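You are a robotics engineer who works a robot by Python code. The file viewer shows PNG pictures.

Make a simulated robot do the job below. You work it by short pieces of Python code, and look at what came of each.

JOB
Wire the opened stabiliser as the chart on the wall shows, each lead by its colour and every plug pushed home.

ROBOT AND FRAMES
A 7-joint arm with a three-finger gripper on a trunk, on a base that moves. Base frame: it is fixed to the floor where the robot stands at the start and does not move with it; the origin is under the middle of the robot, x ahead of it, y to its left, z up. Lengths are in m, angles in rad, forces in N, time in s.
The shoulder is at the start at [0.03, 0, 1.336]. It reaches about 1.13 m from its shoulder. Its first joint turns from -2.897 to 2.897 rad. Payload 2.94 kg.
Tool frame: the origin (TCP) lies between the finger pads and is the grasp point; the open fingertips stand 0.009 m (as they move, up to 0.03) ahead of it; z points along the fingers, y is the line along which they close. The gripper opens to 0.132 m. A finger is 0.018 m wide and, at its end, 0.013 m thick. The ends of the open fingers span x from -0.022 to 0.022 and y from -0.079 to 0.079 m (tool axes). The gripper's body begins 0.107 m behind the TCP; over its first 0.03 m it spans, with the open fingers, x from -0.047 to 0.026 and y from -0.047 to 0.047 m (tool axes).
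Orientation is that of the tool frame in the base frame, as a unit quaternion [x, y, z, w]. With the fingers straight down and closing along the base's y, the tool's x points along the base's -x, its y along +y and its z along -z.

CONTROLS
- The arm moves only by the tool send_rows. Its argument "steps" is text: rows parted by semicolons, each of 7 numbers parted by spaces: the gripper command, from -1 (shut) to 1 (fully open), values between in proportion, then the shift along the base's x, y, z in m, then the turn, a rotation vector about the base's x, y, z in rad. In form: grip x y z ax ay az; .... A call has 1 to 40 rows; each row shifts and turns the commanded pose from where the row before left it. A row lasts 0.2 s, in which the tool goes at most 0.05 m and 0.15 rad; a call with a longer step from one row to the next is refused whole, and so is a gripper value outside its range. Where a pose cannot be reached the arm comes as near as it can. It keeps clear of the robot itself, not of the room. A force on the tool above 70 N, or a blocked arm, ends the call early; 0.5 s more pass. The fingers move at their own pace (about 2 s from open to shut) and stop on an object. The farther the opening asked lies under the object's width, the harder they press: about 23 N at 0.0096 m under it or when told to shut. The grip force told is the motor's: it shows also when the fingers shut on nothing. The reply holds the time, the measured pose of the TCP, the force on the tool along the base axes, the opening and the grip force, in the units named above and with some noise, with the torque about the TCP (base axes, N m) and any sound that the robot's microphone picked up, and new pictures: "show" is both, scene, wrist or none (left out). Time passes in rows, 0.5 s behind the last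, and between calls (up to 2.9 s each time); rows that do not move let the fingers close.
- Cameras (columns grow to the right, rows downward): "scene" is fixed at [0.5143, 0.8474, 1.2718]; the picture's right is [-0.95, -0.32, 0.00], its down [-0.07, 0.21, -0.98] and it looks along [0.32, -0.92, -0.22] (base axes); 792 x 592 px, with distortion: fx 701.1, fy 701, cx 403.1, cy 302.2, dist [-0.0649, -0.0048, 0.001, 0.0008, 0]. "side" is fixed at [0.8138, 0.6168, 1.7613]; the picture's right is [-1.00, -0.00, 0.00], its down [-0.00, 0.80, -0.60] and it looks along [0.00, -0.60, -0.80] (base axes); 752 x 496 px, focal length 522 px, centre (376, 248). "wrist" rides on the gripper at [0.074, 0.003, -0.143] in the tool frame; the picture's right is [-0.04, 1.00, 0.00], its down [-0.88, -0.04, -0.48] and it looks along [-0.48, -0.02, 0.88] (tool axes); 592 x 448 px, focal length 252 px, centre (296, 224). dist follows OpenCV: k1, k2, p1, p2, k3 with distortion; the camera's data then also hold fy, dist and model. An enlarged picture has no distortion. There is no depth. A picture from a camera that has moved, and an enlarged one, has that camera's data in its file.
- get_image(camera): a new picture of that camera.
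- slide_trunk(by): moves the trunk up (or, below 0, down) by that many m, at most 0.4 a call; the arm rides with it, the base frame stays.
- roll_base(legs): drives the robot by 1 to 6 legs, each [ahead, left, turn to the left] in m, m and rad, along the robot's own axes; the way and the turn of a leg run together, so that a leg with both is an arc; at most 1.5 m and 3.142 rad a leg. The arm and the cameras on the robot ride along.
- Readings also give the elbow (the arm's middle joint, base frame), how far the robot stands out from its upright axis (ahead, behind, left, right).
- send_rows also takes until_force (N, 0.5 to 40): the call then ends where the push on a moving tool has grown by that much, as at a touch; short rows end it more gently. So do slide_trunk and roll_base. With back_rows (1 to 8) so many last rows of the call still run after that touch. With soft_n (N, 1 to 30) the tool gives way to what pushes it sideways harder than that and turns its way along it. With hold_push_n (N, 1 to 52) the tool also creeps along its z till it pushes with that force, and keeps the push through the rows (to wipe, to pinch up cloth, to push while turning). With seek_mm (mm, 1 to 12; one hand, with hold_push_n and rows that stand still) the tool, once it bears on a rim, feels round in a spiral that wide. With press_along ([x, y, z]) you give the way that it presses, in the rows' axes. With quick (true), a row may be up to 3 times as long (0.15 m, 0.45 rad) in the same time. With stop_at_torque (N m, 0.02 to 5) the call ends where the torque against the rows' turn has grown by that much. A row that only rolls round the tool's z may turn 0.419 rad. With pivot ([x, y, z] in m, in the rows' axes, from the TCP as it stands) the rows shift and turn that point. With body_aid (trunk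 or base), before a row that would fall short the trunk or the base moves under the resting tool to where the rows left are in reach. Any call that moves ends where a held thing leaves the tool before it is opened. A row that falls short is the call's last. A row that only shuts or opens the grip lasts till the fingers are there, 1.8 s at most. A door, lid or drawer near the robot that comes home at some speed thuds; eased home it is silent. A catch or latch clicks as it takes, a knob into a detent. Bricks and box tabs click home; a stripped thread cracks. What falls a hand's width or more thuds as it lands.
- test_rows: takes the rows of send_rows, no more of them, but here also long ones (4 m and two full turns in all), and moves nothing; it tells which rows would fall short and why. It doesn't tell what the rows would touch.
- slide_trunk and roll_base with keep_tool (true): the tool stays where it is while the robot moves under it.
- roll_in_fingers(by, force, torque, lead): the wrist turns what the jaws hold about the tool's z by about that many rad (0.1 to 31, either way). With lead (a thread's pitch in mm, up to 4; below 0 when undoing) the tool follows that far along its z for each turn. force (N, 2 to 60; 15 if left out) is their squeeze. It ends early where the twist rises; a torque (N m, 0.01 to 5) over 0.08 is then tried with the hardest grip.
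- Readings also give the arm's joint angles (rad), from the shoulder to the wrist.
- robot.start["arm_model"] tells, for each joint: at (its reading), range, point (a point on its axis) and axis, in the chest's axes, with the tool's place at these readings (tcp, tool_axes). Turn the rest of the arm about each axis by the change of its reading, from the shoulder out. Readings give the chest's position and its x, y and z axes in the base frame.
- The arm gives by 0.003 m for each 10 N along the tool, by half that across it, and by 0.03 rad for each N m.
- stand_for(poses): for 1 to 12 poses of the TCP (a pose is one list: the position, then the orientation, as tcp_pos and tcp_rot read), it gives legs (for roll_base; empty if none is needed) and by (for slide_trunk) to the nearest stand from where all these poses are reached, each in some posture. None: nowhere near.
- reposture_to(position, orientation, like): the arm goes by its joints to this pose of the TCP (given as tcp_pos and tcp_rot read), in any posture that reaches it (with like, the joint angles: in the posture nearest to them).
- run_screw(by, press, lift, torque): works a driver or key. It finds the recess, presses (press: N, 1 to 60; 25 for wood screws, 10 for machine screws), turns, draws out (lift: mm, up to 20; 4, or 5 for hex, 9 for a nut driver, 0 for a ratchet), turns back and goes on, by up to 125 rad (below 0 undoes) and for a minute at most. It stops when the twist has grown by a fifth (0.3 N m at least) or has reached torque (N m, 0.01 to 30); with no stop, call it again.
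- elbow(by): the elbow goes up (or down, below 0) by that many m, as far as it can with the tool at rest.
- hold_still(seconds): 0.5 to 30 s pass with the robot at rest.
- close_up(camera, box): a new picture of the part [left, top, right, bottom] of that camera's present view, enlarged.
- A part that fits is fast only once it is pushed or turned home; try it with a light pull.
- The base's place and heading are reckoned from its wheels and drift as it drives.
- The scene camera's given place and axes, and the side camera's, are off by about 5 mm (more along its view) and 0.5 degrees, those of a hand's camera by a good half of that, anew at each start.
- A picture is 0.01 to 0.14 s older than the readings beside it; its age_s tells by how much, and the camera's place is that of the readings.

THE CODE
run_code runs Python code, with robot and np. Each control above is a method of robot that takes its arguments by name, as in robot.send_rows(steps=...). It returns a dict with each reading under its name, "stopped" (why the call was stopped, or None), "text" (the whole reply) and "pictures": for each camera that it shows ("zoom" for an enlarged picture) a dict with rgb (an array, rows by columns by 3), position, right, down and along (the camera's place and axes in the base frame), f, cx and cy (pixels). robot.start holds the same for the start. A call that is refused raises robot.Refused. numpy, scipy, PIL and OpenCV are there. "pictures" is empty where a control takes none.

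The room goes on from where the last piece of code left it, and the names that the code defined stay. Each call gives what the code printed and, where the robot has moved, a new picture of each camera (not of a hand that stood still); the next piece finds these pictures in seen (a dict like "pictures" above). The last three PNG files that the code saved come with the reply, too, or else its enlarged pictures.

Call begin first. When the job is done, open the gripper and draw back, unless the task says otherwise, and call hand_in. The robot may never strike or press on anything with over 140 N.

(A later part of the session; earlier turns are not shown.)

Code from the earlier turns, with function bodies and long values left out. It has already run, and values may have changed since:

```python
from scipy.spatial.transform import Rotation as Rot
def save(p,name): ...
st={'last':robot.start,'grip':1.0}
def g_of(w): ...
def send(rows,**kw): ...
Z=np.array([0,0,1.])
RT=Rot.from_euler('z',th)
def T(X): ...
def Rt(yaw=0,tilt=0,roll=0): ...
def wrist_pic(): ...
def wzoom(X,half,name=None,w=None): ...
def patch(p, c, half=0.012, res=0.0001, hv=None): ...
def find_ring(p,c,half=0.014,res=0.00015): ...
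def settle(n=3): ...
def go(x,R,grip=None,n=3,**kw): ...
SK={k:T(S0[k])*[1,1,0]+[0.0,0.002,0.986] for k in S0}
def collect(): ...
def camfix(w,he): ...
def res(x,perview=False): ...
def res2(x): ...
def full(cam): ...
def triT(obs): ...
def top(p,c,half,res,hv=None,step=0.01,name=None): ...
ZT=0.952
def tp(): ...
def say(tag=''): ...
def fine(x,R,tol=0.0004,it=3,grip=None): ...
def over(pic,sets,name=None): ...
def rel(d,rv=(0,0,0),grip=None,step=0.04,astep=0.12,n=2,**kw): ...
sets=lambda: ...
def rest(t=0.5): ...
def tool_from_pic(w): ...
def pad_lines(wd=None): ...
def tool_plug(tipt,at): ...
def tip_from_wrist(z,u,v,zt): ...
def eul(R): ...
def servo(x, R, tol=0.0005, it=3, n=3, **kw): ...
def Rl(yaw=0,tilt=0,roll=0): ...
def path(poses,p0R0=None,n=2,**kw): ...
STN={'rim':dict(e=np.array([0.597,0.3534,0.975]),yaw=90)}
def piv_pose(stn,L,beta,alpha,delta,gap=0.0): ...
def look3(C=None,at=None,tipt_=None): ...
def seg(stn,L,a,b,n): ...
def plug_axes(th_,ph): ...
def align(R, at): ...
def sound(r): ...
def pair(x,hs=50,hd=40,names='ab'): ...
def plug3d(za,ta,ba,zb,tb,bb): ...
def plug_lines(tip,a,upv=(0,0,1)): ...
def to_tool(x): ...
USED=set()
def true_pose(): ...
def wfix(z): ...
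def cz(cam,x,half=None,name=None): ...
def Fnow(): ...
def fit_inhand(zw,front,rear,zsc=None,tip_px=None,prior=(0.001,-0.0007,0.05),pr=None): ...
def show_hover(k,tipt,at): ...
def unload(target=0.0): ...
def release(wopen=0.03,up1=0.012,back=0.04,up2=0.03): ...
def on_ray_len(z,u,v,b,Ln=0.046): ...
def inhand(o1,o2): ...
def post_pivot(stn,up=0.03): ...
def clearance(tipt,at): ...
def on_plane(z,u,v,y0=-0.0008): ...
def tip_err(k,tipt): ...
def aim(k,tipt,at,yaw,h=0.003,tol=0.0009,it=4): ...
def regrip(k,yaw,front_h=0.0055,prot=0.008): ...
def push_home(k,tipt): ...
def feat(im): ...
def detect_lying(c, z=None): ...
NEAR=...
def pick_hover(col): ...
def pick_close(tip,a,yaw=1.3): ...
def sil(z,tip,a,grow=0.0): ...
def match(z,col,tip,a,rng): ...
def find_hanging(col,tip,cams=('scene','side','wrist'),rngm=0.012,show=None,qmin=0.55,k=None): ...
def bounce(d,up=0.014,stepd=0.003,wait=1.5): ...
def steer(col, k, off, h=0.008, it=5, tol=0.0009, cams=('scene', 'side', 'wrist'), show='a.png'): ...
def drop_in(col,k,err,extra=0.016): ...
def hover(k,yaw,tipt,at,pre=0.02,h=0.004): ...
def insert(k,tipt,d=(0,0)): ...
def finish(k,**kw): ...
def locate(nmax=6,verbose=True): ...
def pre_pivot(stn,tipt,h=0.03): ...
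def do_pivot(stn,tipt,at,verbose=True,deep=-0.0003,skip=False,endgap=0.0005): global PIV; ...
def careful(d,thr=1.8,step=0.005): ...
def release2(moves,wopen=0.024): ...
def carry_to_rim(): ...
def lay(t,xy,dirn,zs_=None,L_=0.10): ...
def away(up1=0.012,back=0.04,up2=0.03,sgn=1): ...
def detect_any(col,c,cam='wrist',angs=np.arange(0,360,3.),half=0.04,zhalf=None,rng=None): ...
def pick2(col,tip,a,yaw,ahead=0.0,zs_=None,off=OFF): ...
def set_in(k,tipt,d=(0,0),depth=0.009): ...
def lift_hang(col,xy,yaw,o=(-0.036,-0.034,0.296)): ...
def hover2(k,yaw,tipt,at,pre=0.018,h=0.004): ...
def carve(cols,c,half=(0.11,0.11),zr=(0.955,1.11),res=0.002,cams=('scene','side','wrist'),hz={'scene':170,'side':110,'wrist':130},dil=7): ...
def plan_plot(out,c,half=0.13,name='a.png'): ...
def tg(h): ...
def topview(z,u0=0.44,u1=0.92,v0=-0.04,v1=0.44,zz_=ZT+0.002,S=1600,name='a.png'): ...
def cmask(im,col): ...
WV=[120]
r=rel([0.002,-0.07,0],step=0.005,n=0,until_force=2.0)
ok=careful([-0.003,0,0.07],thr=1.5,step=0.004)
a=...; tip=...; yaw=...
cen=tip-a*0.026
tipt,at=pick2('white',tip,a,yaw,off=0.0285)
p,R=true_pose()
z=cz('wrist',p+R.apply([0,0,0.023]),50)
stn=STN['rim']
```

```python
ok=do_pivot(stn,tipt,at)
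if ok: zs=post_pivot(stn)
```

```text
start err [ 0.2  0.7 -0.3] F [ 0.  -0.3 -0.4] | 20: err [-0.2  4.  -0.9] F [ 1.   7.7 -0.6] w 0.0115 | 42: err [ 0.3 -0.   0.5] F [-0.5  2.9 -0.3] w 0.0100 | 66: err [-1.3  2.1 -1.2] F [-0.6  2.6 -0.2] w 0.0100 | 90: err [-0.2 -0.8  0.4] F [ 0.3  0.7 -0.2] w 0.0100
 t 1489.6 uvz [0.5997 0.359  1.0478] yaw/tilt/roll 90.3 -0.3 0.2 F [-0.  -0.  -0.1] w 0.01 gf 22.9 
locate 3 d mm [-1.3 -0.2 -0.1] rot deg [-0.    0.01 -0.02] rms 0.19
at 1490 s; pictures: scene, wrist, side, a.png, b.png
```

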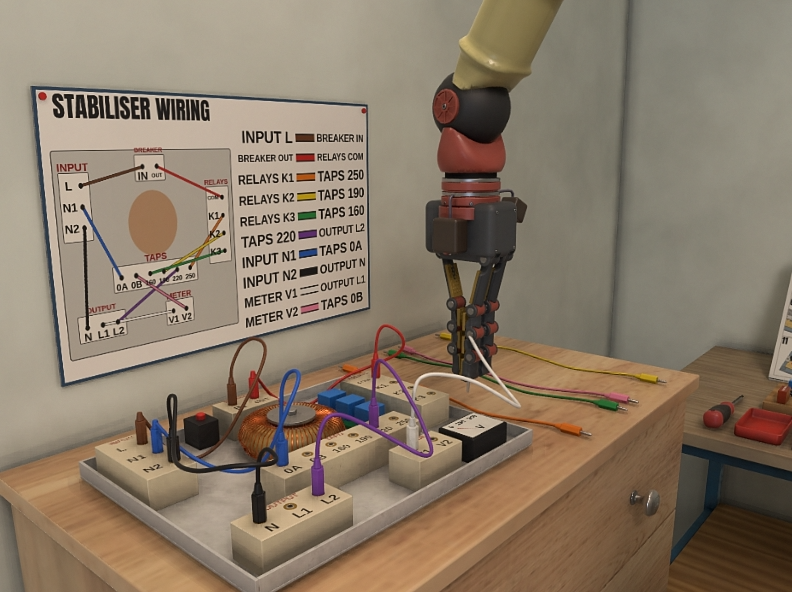

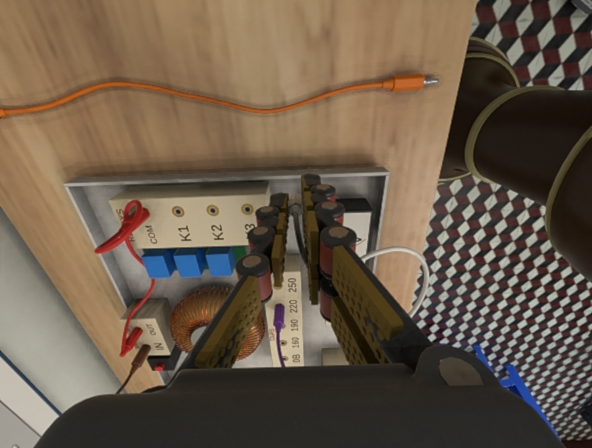

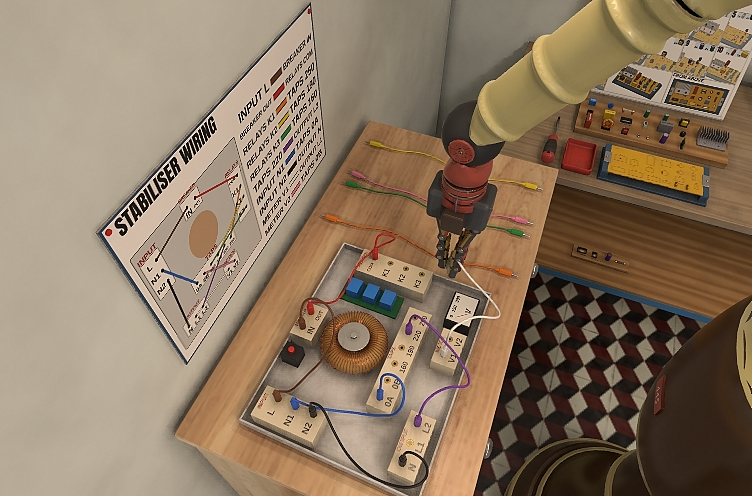

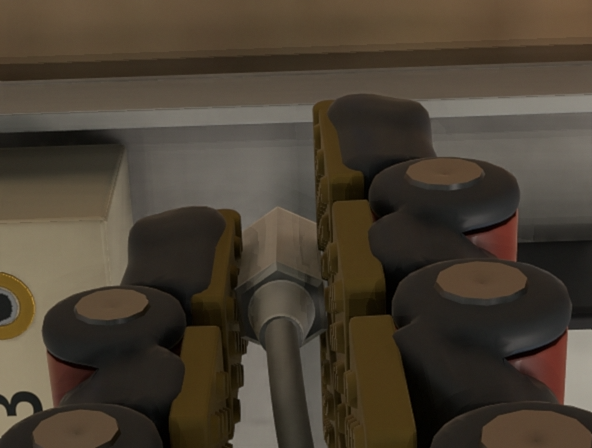

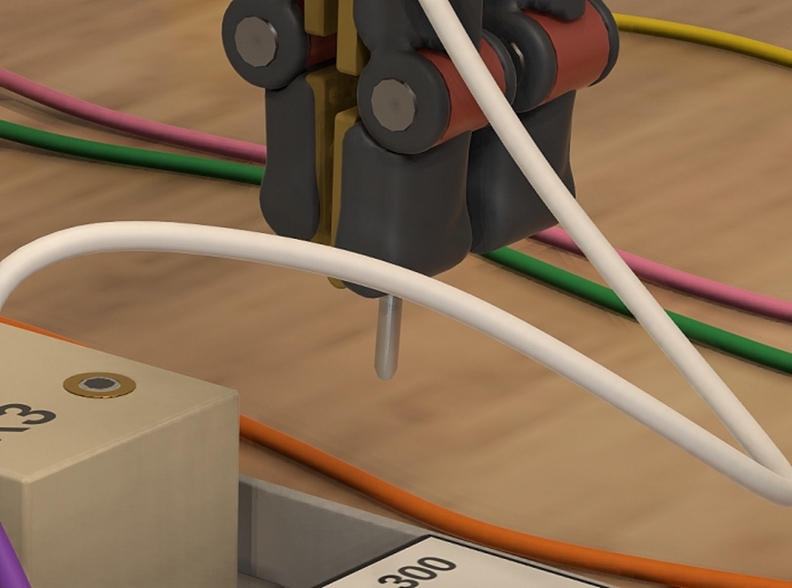

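```python
tipt,at=fit_inhand(zs[0],(279,207),(278,260),zs[1],(385,379),prior=(0.0,-0.0007,0.045)); clearance(tipt,at)
for x,y in [((0.55,0.33,1.12),75),((0.46,0.39,1.18),40),((0.425,0.50,1.20),0),((0.45,0.61,1.20),-50),((0.51,0.68,1.19),-95)]:
    r=go(x,Rt(y),step=0.013,astep=0.09,n=0)
    if r['stopped']: break
settle(3); say(); print([l for l in st['last']['text'].split('\n') if 'allow' in l or 'joint ang' in l])
```

```text
tip [-0.0008 -0.0003  0.0461] angles [-6.9929 -0.0991] res [ 0.2 -0.2 -0.1  0.1 -0.4 -0.2]
lead above front face 6.3 mm, beside axis 20.5
trail above front face 0.9 mm, beside axis -23.1
thumb- above front face 2.5 mm, beside axis -10.2
 t 1502.7 uvz [0.5088 0.6798 1.1915] yaw/tilt/roll -95.2 -0.0 0.0 F [ 0.2 -0.3 -0.6] w 0.01 gf 23.0 
['joint angles: [-0.503, 0.113, 0.524, 1.691, -0.002, 0.81, 2.169]', "joints allow a turn about the tool's z of: [0.698, -5.061]"]
at 1503 s; pictures: scene, wrist, side
```

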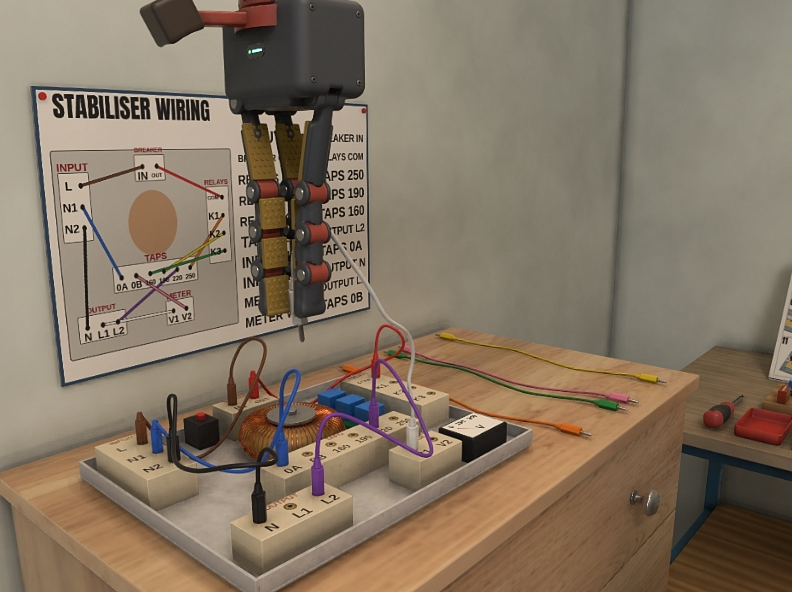

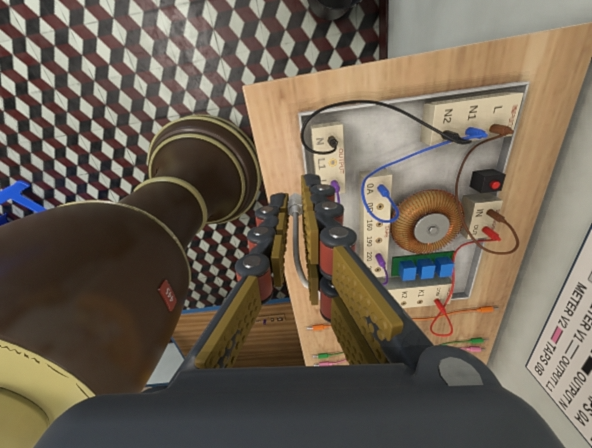

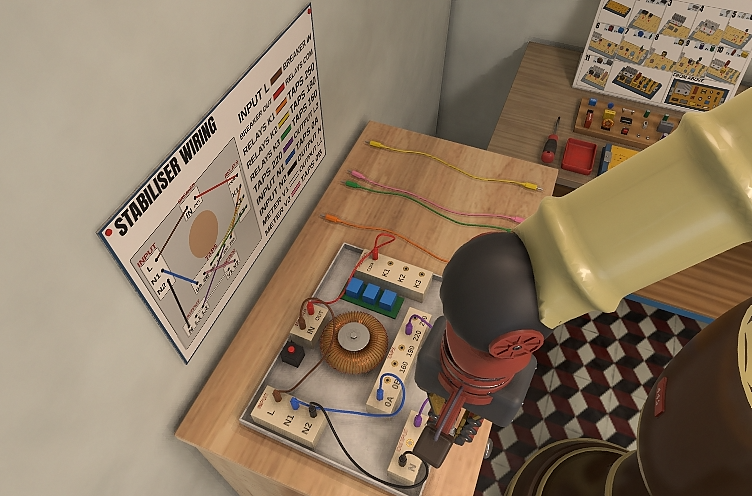

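```python
Ri=align(Rl(-84),at)
go(SK['L1']+[-0.002,0,0.10]-Ri.apply(tipt),RT*Ri,step=0.008,astep=0.07,n=3)
st['corr']=(np.zeros(3),Rot.identity()); p,R=locate(); d=SK['L1']+[-0.001,0,0.10]-(p+R.apply(tipt)); rel(d,n=2)
r=rel([0,0,-0.05],step=0.005,n=0,until_force=2.5); print(r['stopped']); settle(2); say(); true_pose()
cz('scene',SK['L1']+Z*0.06,120,'a.png'); cz('wrist',SK['L1']+Z*0.03,90,'b.png')
```

```text
locate 2 d mm [-0.4  0.8  0.6] rot deg [-0.03 -0.01 -0.04] rms 0.19
None
 t 1509.9 uvz [0.5577 0.6529 1.0895] yaw/tilt/roll -83.8 -6.5 0.1 F [-0.2  0.1  0.2] w 0.01 gf 23.0
at 1510 s; pictures: scene, wrist, side, a.png, b.png
```

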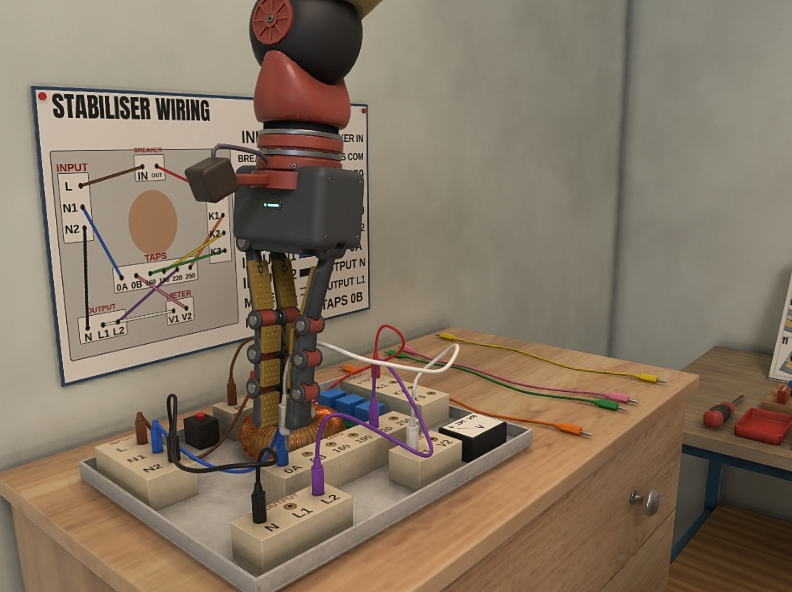

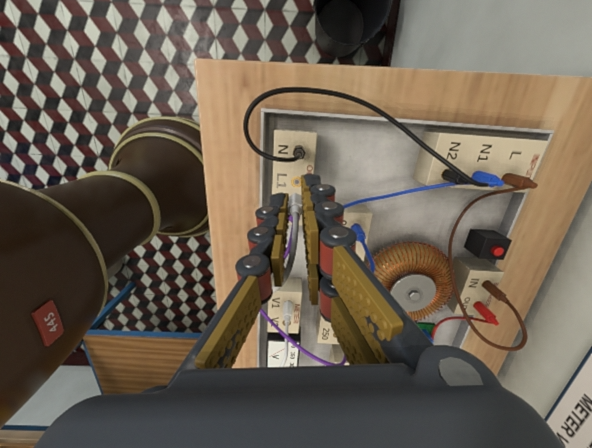

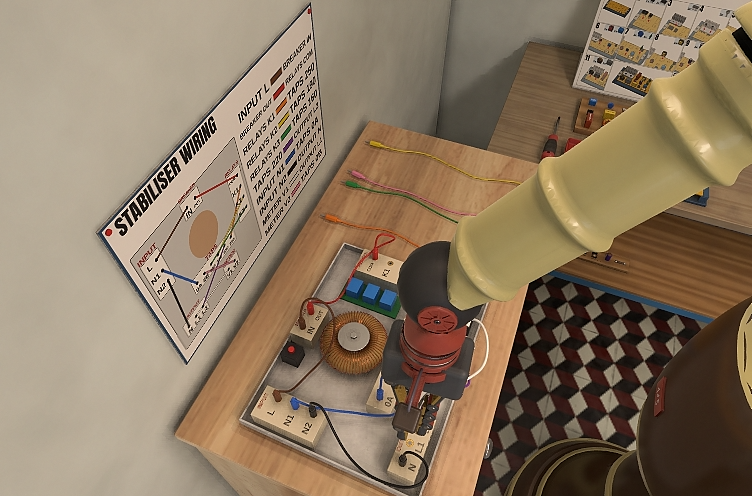

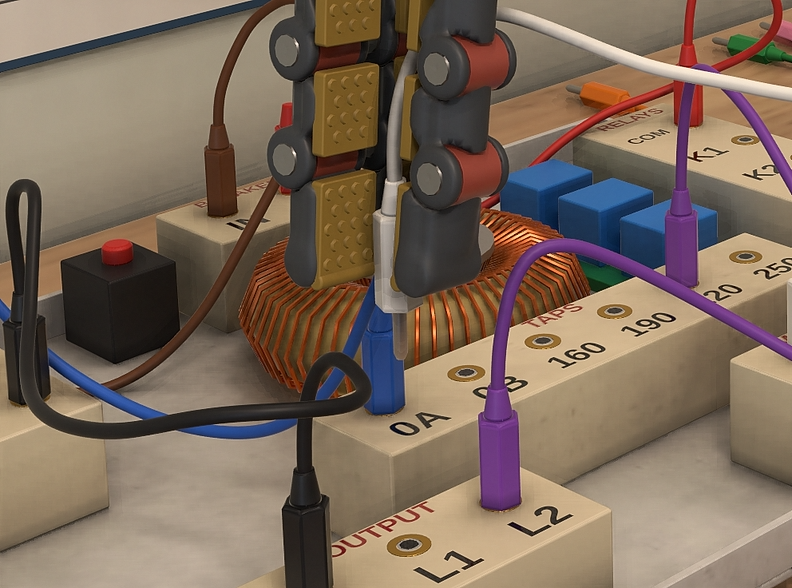

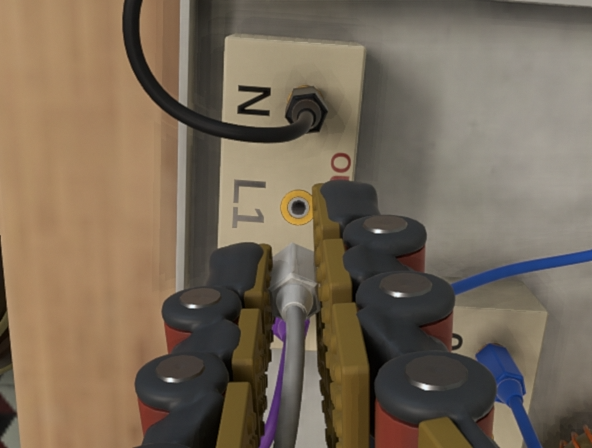

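```python
r=rel([0,0,-0.04],step=0.004,n=0,until_force=2.5); print(r['stopped']); settle(2); say()
locate(); aim('L1',tipt,at,-84,h=0.004); zs=show_hover('L1',tipt,at); cz('scene',SK['L1']+Z*0.05,120,'b.png')
```

```text
None
 t 1513.0 uvz [0.5576 0.6517 1.0509] yaw/tilt/roll -83.8 -6.5 0.1 F [-0.  -0.1  0.4] w 0.01 gf 22.6 
locate 0 d mm [0. 0. 0.] rot deg [0. 0. 0.] rms 0.00
tip err mm [ 0.4 -0.5  4.8] F [-0.1  0.5  0.1] iters 3
at 1516 s; pictures: scene, wrist, side, a.png, b.png
```

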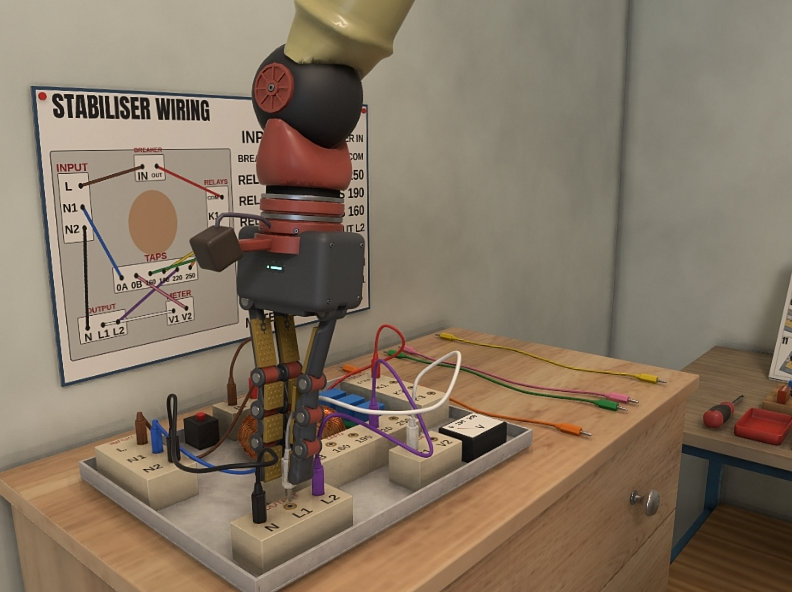

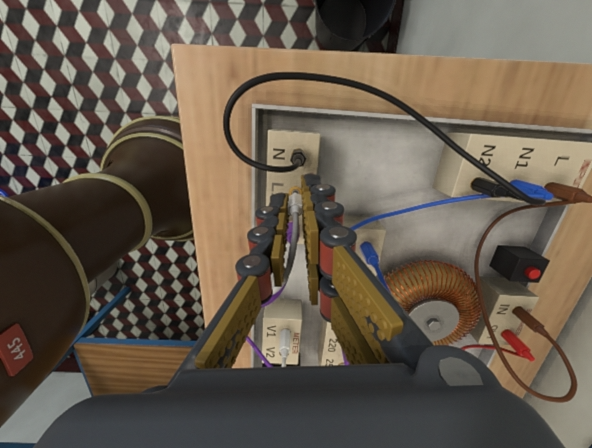

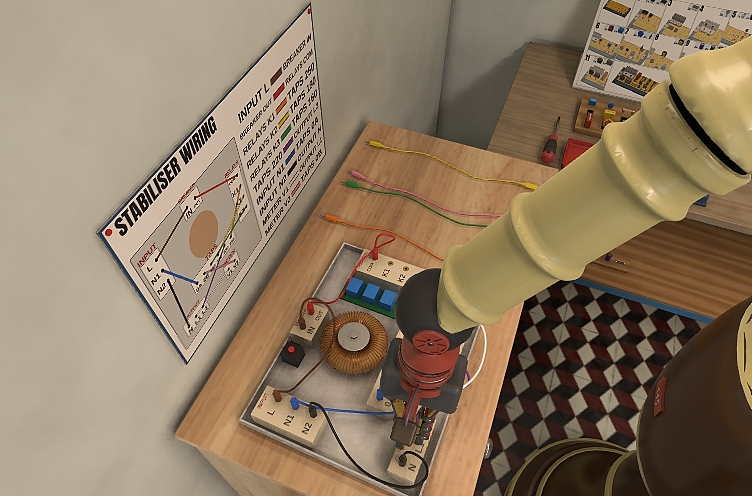

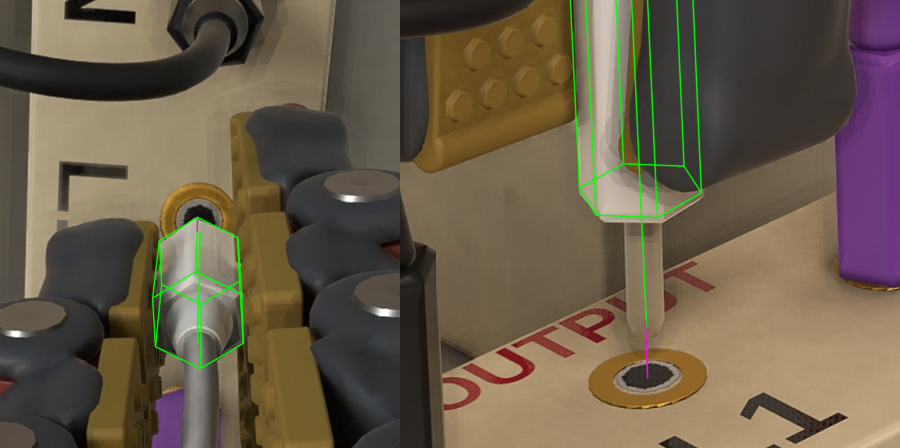

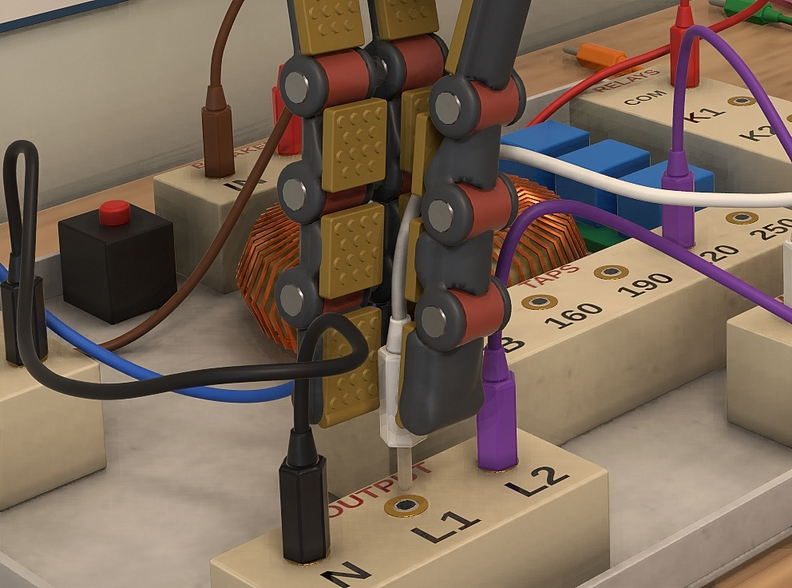

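```python
ok=set_in('L1',tipt,d=(-0.0004,0.0002))
if ok:
    tipt=regrip('L1',-87,prot=0.009); at=np.array([0,0,1.])
    zs=show_hover('L1',tipt,at); say()
```

```text
entered [-0.2  0.9 -5.6] [-1.1  1.2  3.3]
set in [ 0.1 -0.3 -7.5] [-1.4  1.3  6. ]
regrip err [-0.4 -0.3  0.5] [ 0.1 -0.1 -0. ]
 t 1525.6 uvz [0.5576 0.6556 1.0367] yaw/tilt/roll -86.8 -0.1 0.3 F [ 0.1 -0.1 -0. ] w 0.0168 gf 0.1
at 1526 s; pictures: scene, wrist, side, a.png
```

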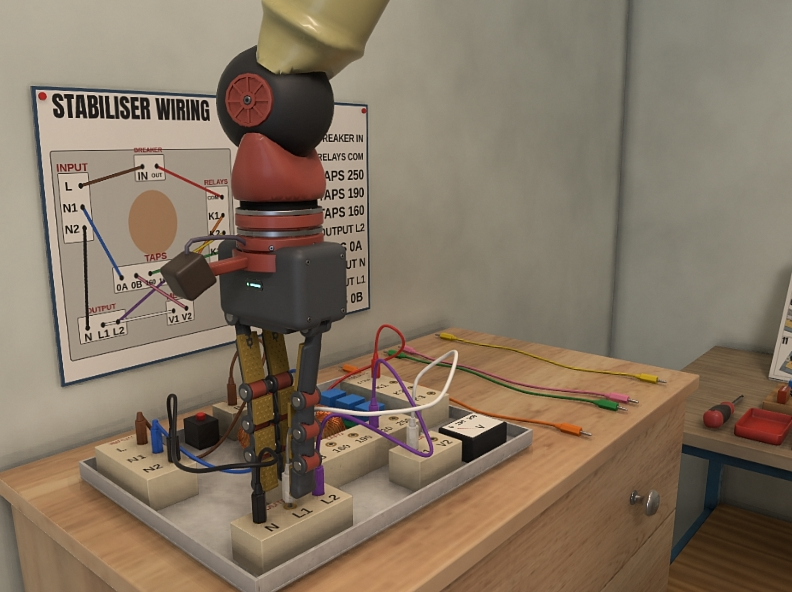

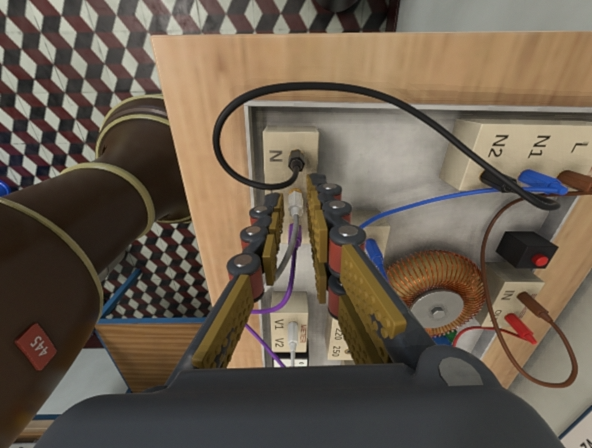

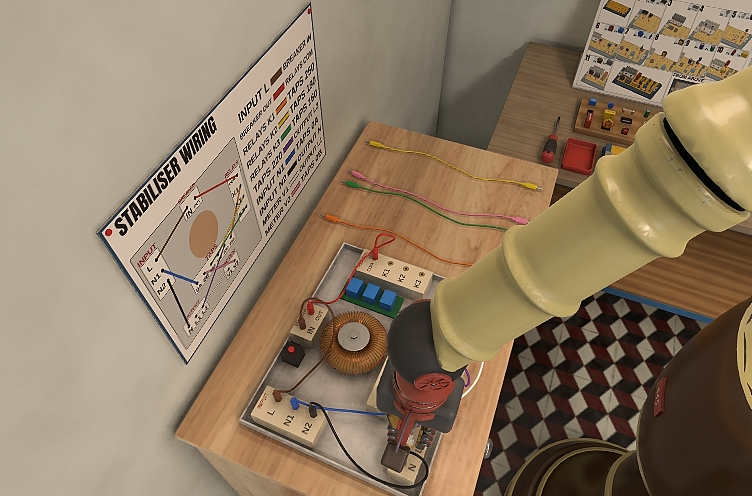

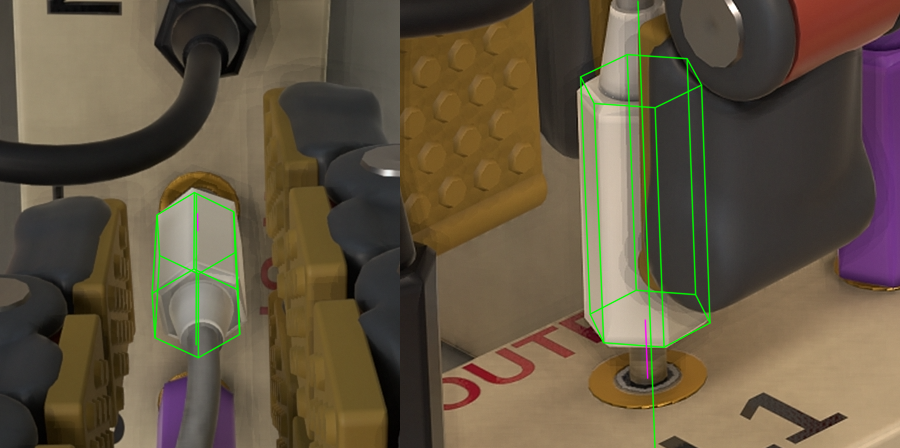

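```python
send([[-1,0,0,0,0,0,0]]*3)
ok=push_home('L1',tipt)
if ok:
    USED.add('L1'); ok=release2(away(0.002,0.011,0.0),wopen=0.016); print(ok)
    if ok:
        ok=careful([-0.002,0,0.04],thr=1.5,step=0.004); print(ok); true_pose(); cz('scene',SK['L1']+Z*0.06,120,'a.png'); cz('wrist',SK['L1']+[0,-0.02,0.07],150,'b.png')
```

```text
0.2mm [-4.2  1.2  5.6] | 0.2mm [-2.6  0.6  7.5] | 3.4mm [-2.8 -0.4  7.7] | 4.7mm [-3.  -0.3  7.8] SNAP | 4.8mm [-3.8 -0.4 12.1] | 4.9mm [-4.7 -1.2 17.4]
tip now [ -0.8   0.4 -14.2] ['heard: snap'] None
unloaded F [1.1 1.2 0.1] [0.5561 0.6565 1.0305]
CAUGHT? [ 1.  -0.2  0.6] [0.5548 0.6636 1.0325]
False
at 1542 s; pictures: scene, wrist, side
```

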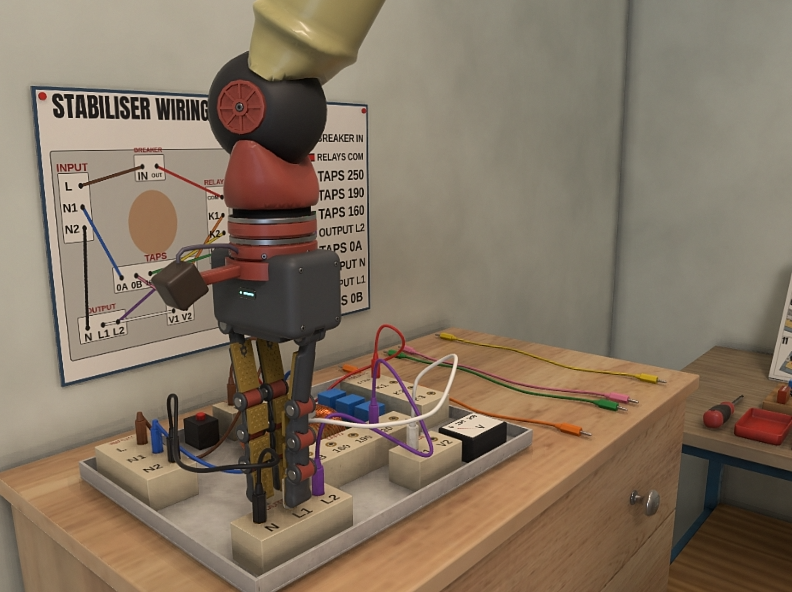

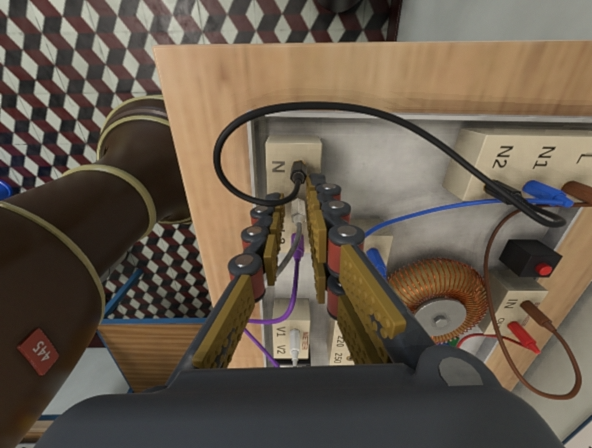

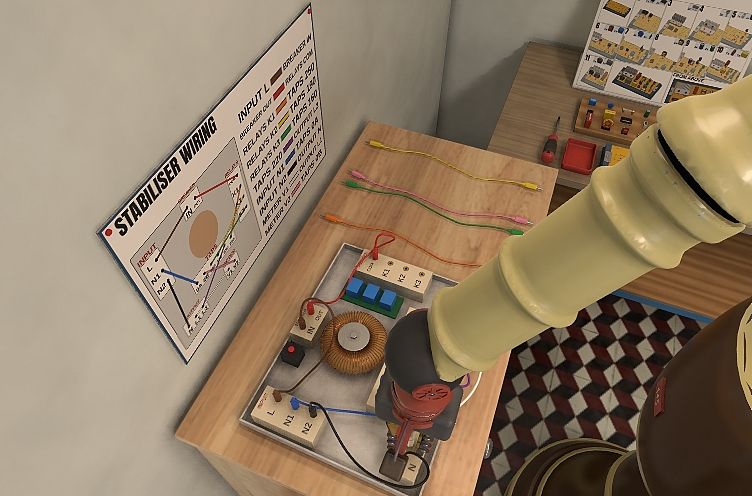

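```python
rel([0.0015,-0.0005,0],n=3); say()
ok=careful([0,0,0.04],thr=1.5,step=0.004); print(ok); true_pose(); cz('scene',SK['L1']+Z*0.06,120,'a.png'); cz('wrist',SK['L1']+[0,-0.02,0.07],150,'b.png')
```

```text
t 1542.9 uvz [0.5568 0.6631 1.0322] yaw/tilt/roll -86.8 0.3 -0.0 F [ 0.2 -0.   0.3] w 0.0154 gf 0.1 
True
at 1546 s; pictures: scene, wrist, side, a.png, b.png
```

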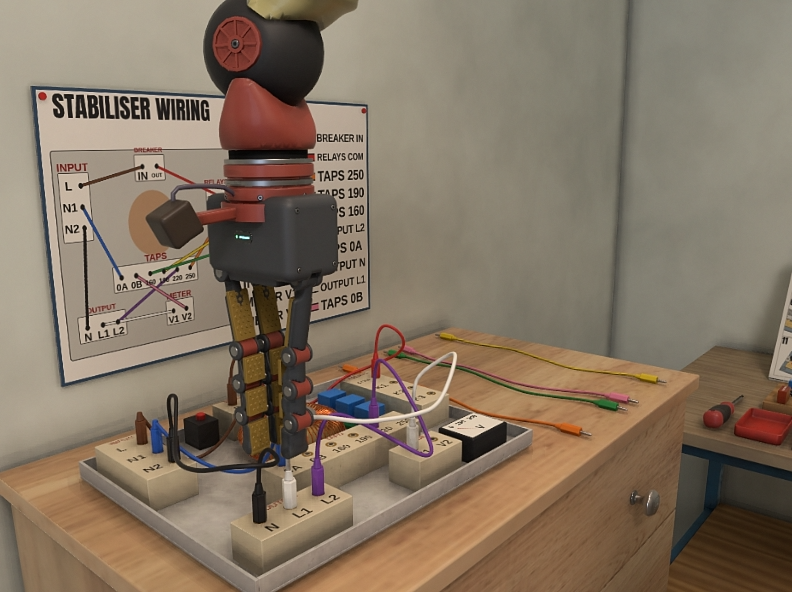

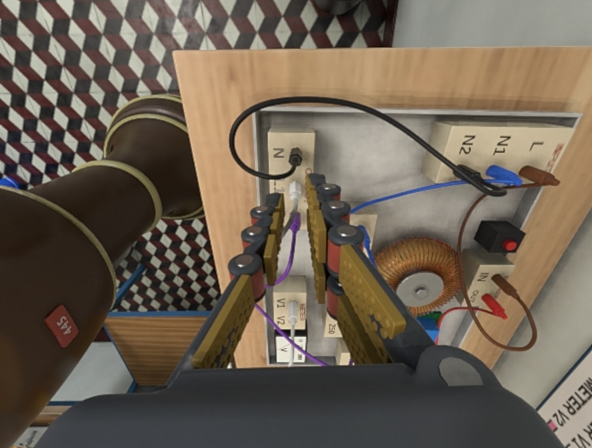

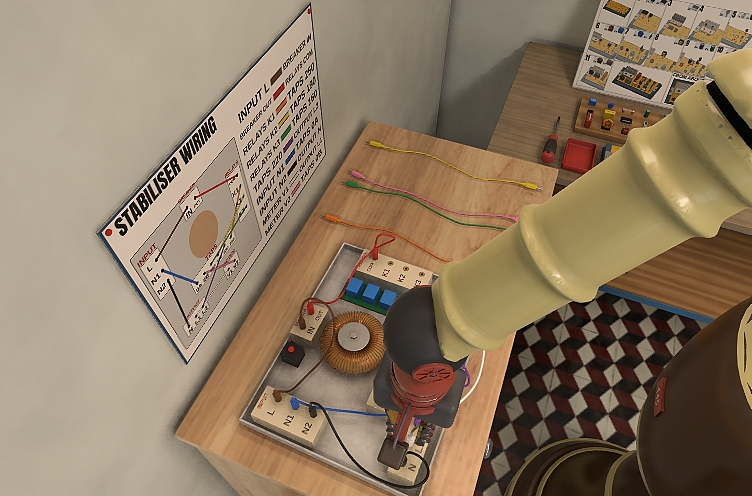

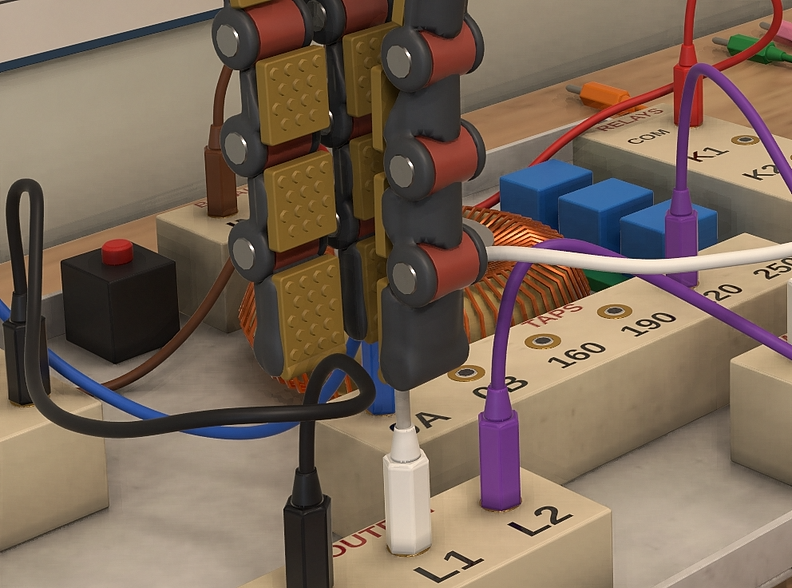

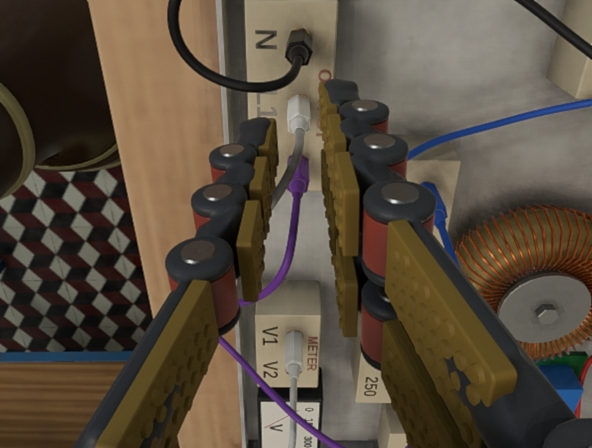

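```python
ok=careful([0,0,0.06],thr=1.5,step=0.004); print(ok)
if ok:
    rel([0,0,0.07],step=0.02,n=0); go([0.66,0.42,1.25],Rt(20),step=0.025,astep=0.14,n=3)
    st['corr']=(np.zeros(3),Rot.identity()); locate(); WV[0]=150
    out,pics=carve(['purple','blue','white'],(0.56,0.54),half=(0.11,0.13),zr=(1.0,1.16),dil=5); plan_plot(out,(0.57,0.54),half=0.14); save(pics[0],'b.png'); save(pics[1],'c.png')
```

```text
True
locate 6 d mm [-0.7 -1.1  1.3] rot deg [-0.01  0.05 -0.07] rms 0.23
at 1554 s; pictures: scene, wrist, side, a.png, b.png, c.png
```

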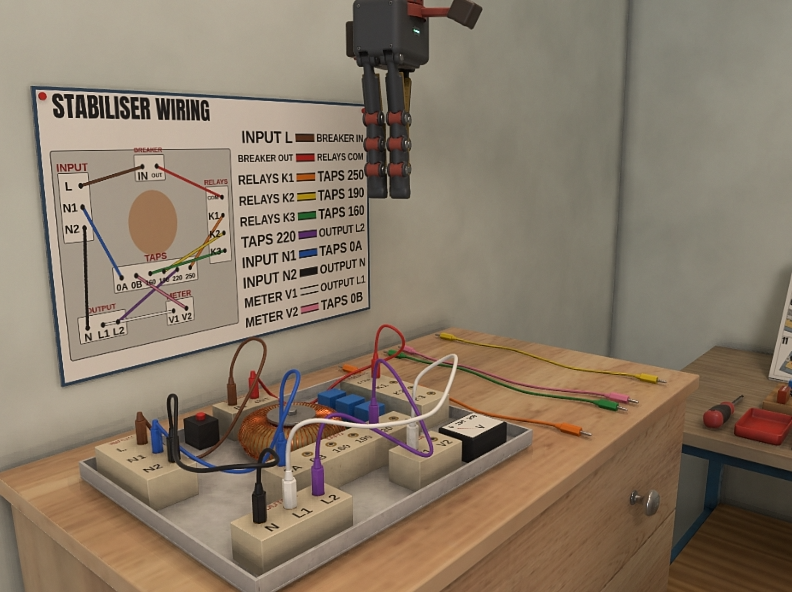

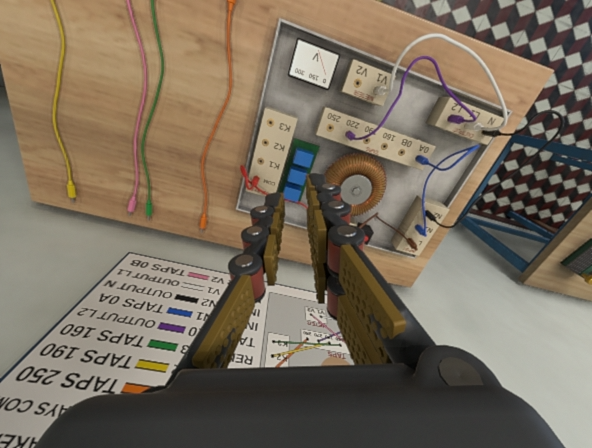

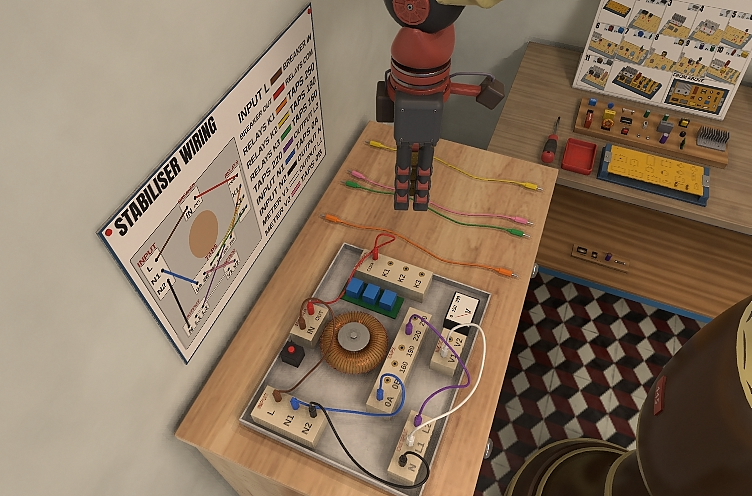

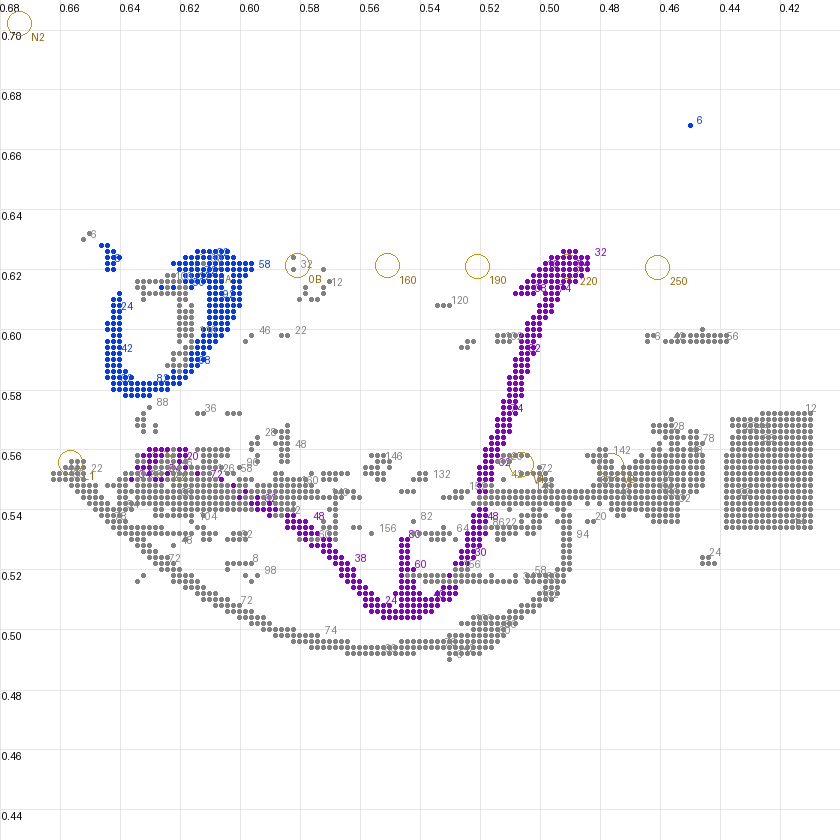

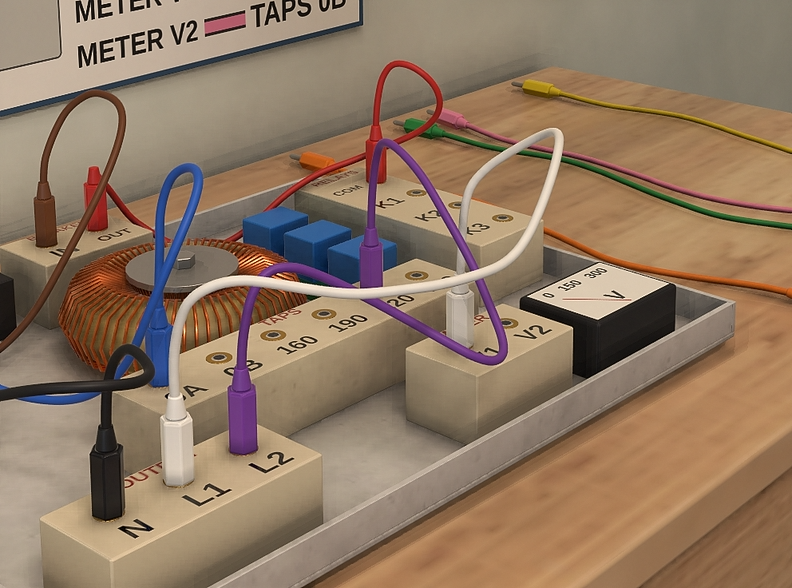

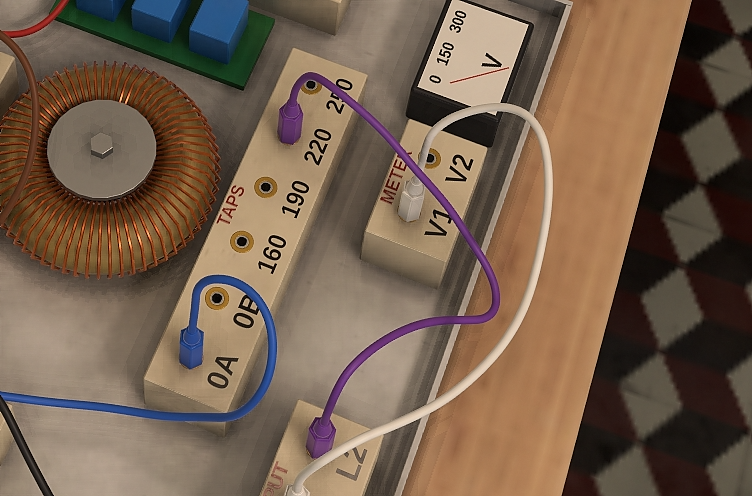

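```python
go([0.53,0.29,1.17],Rt(1),step=0.03,astep=0.14,n=0,grip=g_of(0.02))
tip,a,yaw,zz=pick_hover('orange')
assert abs(yaw)<8 and np.linalg.norm(tip[:2]-np.array(NEAR['orange'][:2]))<0.008
tipt,at=pick_close(tip,a)
p,R=true_pose(); z=cz('wrist',p+R.apply([0,0,0.023]),50); save(over(z,[(tool_plug(tipt,at),(0,255,0))]),'c.png')
go([0.52,0.27,1.12],Rt(5),step=0.015,n=0)
go([0.57,0.30,1.12],Rt(60),step=0.015,astep=0.1,n=0)
go([0.597,0.35,1.09],Rt(90),step=0.012,astep=0.1,n=0)
stn=STN['rim']; pre_pivot(stn,tipt); say()
ok=do_pivot(stn,tipt,at)
if ok: zs=post_pivot(stn)
```

```text
orange [0.4786 0.2822 0.957 ] 1.0 quality 0.92
before closing: tip in tool [ 0.0286 -0.0012  0.0226] q 0.86 F [-0.3 -0.1  1.9]
picked t 1568.2 uvz [0.5109 0.2857 1.0036] yaw/tilt/roll 1.5 -0.1 0.1 F [-0.5  0.1 -0.2] w 0.0117 gf 11.1 
locate 3 d mm [-0.2  1.1  1.8] rot deg [ 0.    0.01 -0.  ] rms 0.31
 t 1578.5 uvz [0.5963 0.3619 1.0421] yaw/tilt/roll 89.9 49.1 -0.1 F [-0.2 -0.1  0.1] w 0.0117 gf 11.1 
start err [-0.   0.1 -0.9] F [-0.3  0.  -0.3] | 20: err [0.1 2.3 0.6] F [-0.3  5.9  1. ] w 0.0117 | 42: err [-0.2  0.7 -1.8] F [ 0.3  3.2 -0.4] w 0.0117 | 66: err [0.7 1.8 1. ] F [ 0.4  1.2 -0.3] w 0.0117 | 90: err [-0.1  0.6 -0.7] F [-0.5  1.1  0.3] w 0.0101
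 t 1594.3 uvz [0.5973 0.3575 1.0461] yaw/tilt/roll 89.9 -0.3 0.8 F [ 0.3 -0.3 -0.2] w 0.0101 gf 22.7 
locate 3 d mm [-0.6 -0.8 -0.8] rot deg [-0.01  0.03 -0.03] rms 0.19
at 1594 s; pictures: scene, wrist, side, c.png, a.png, b.png
```

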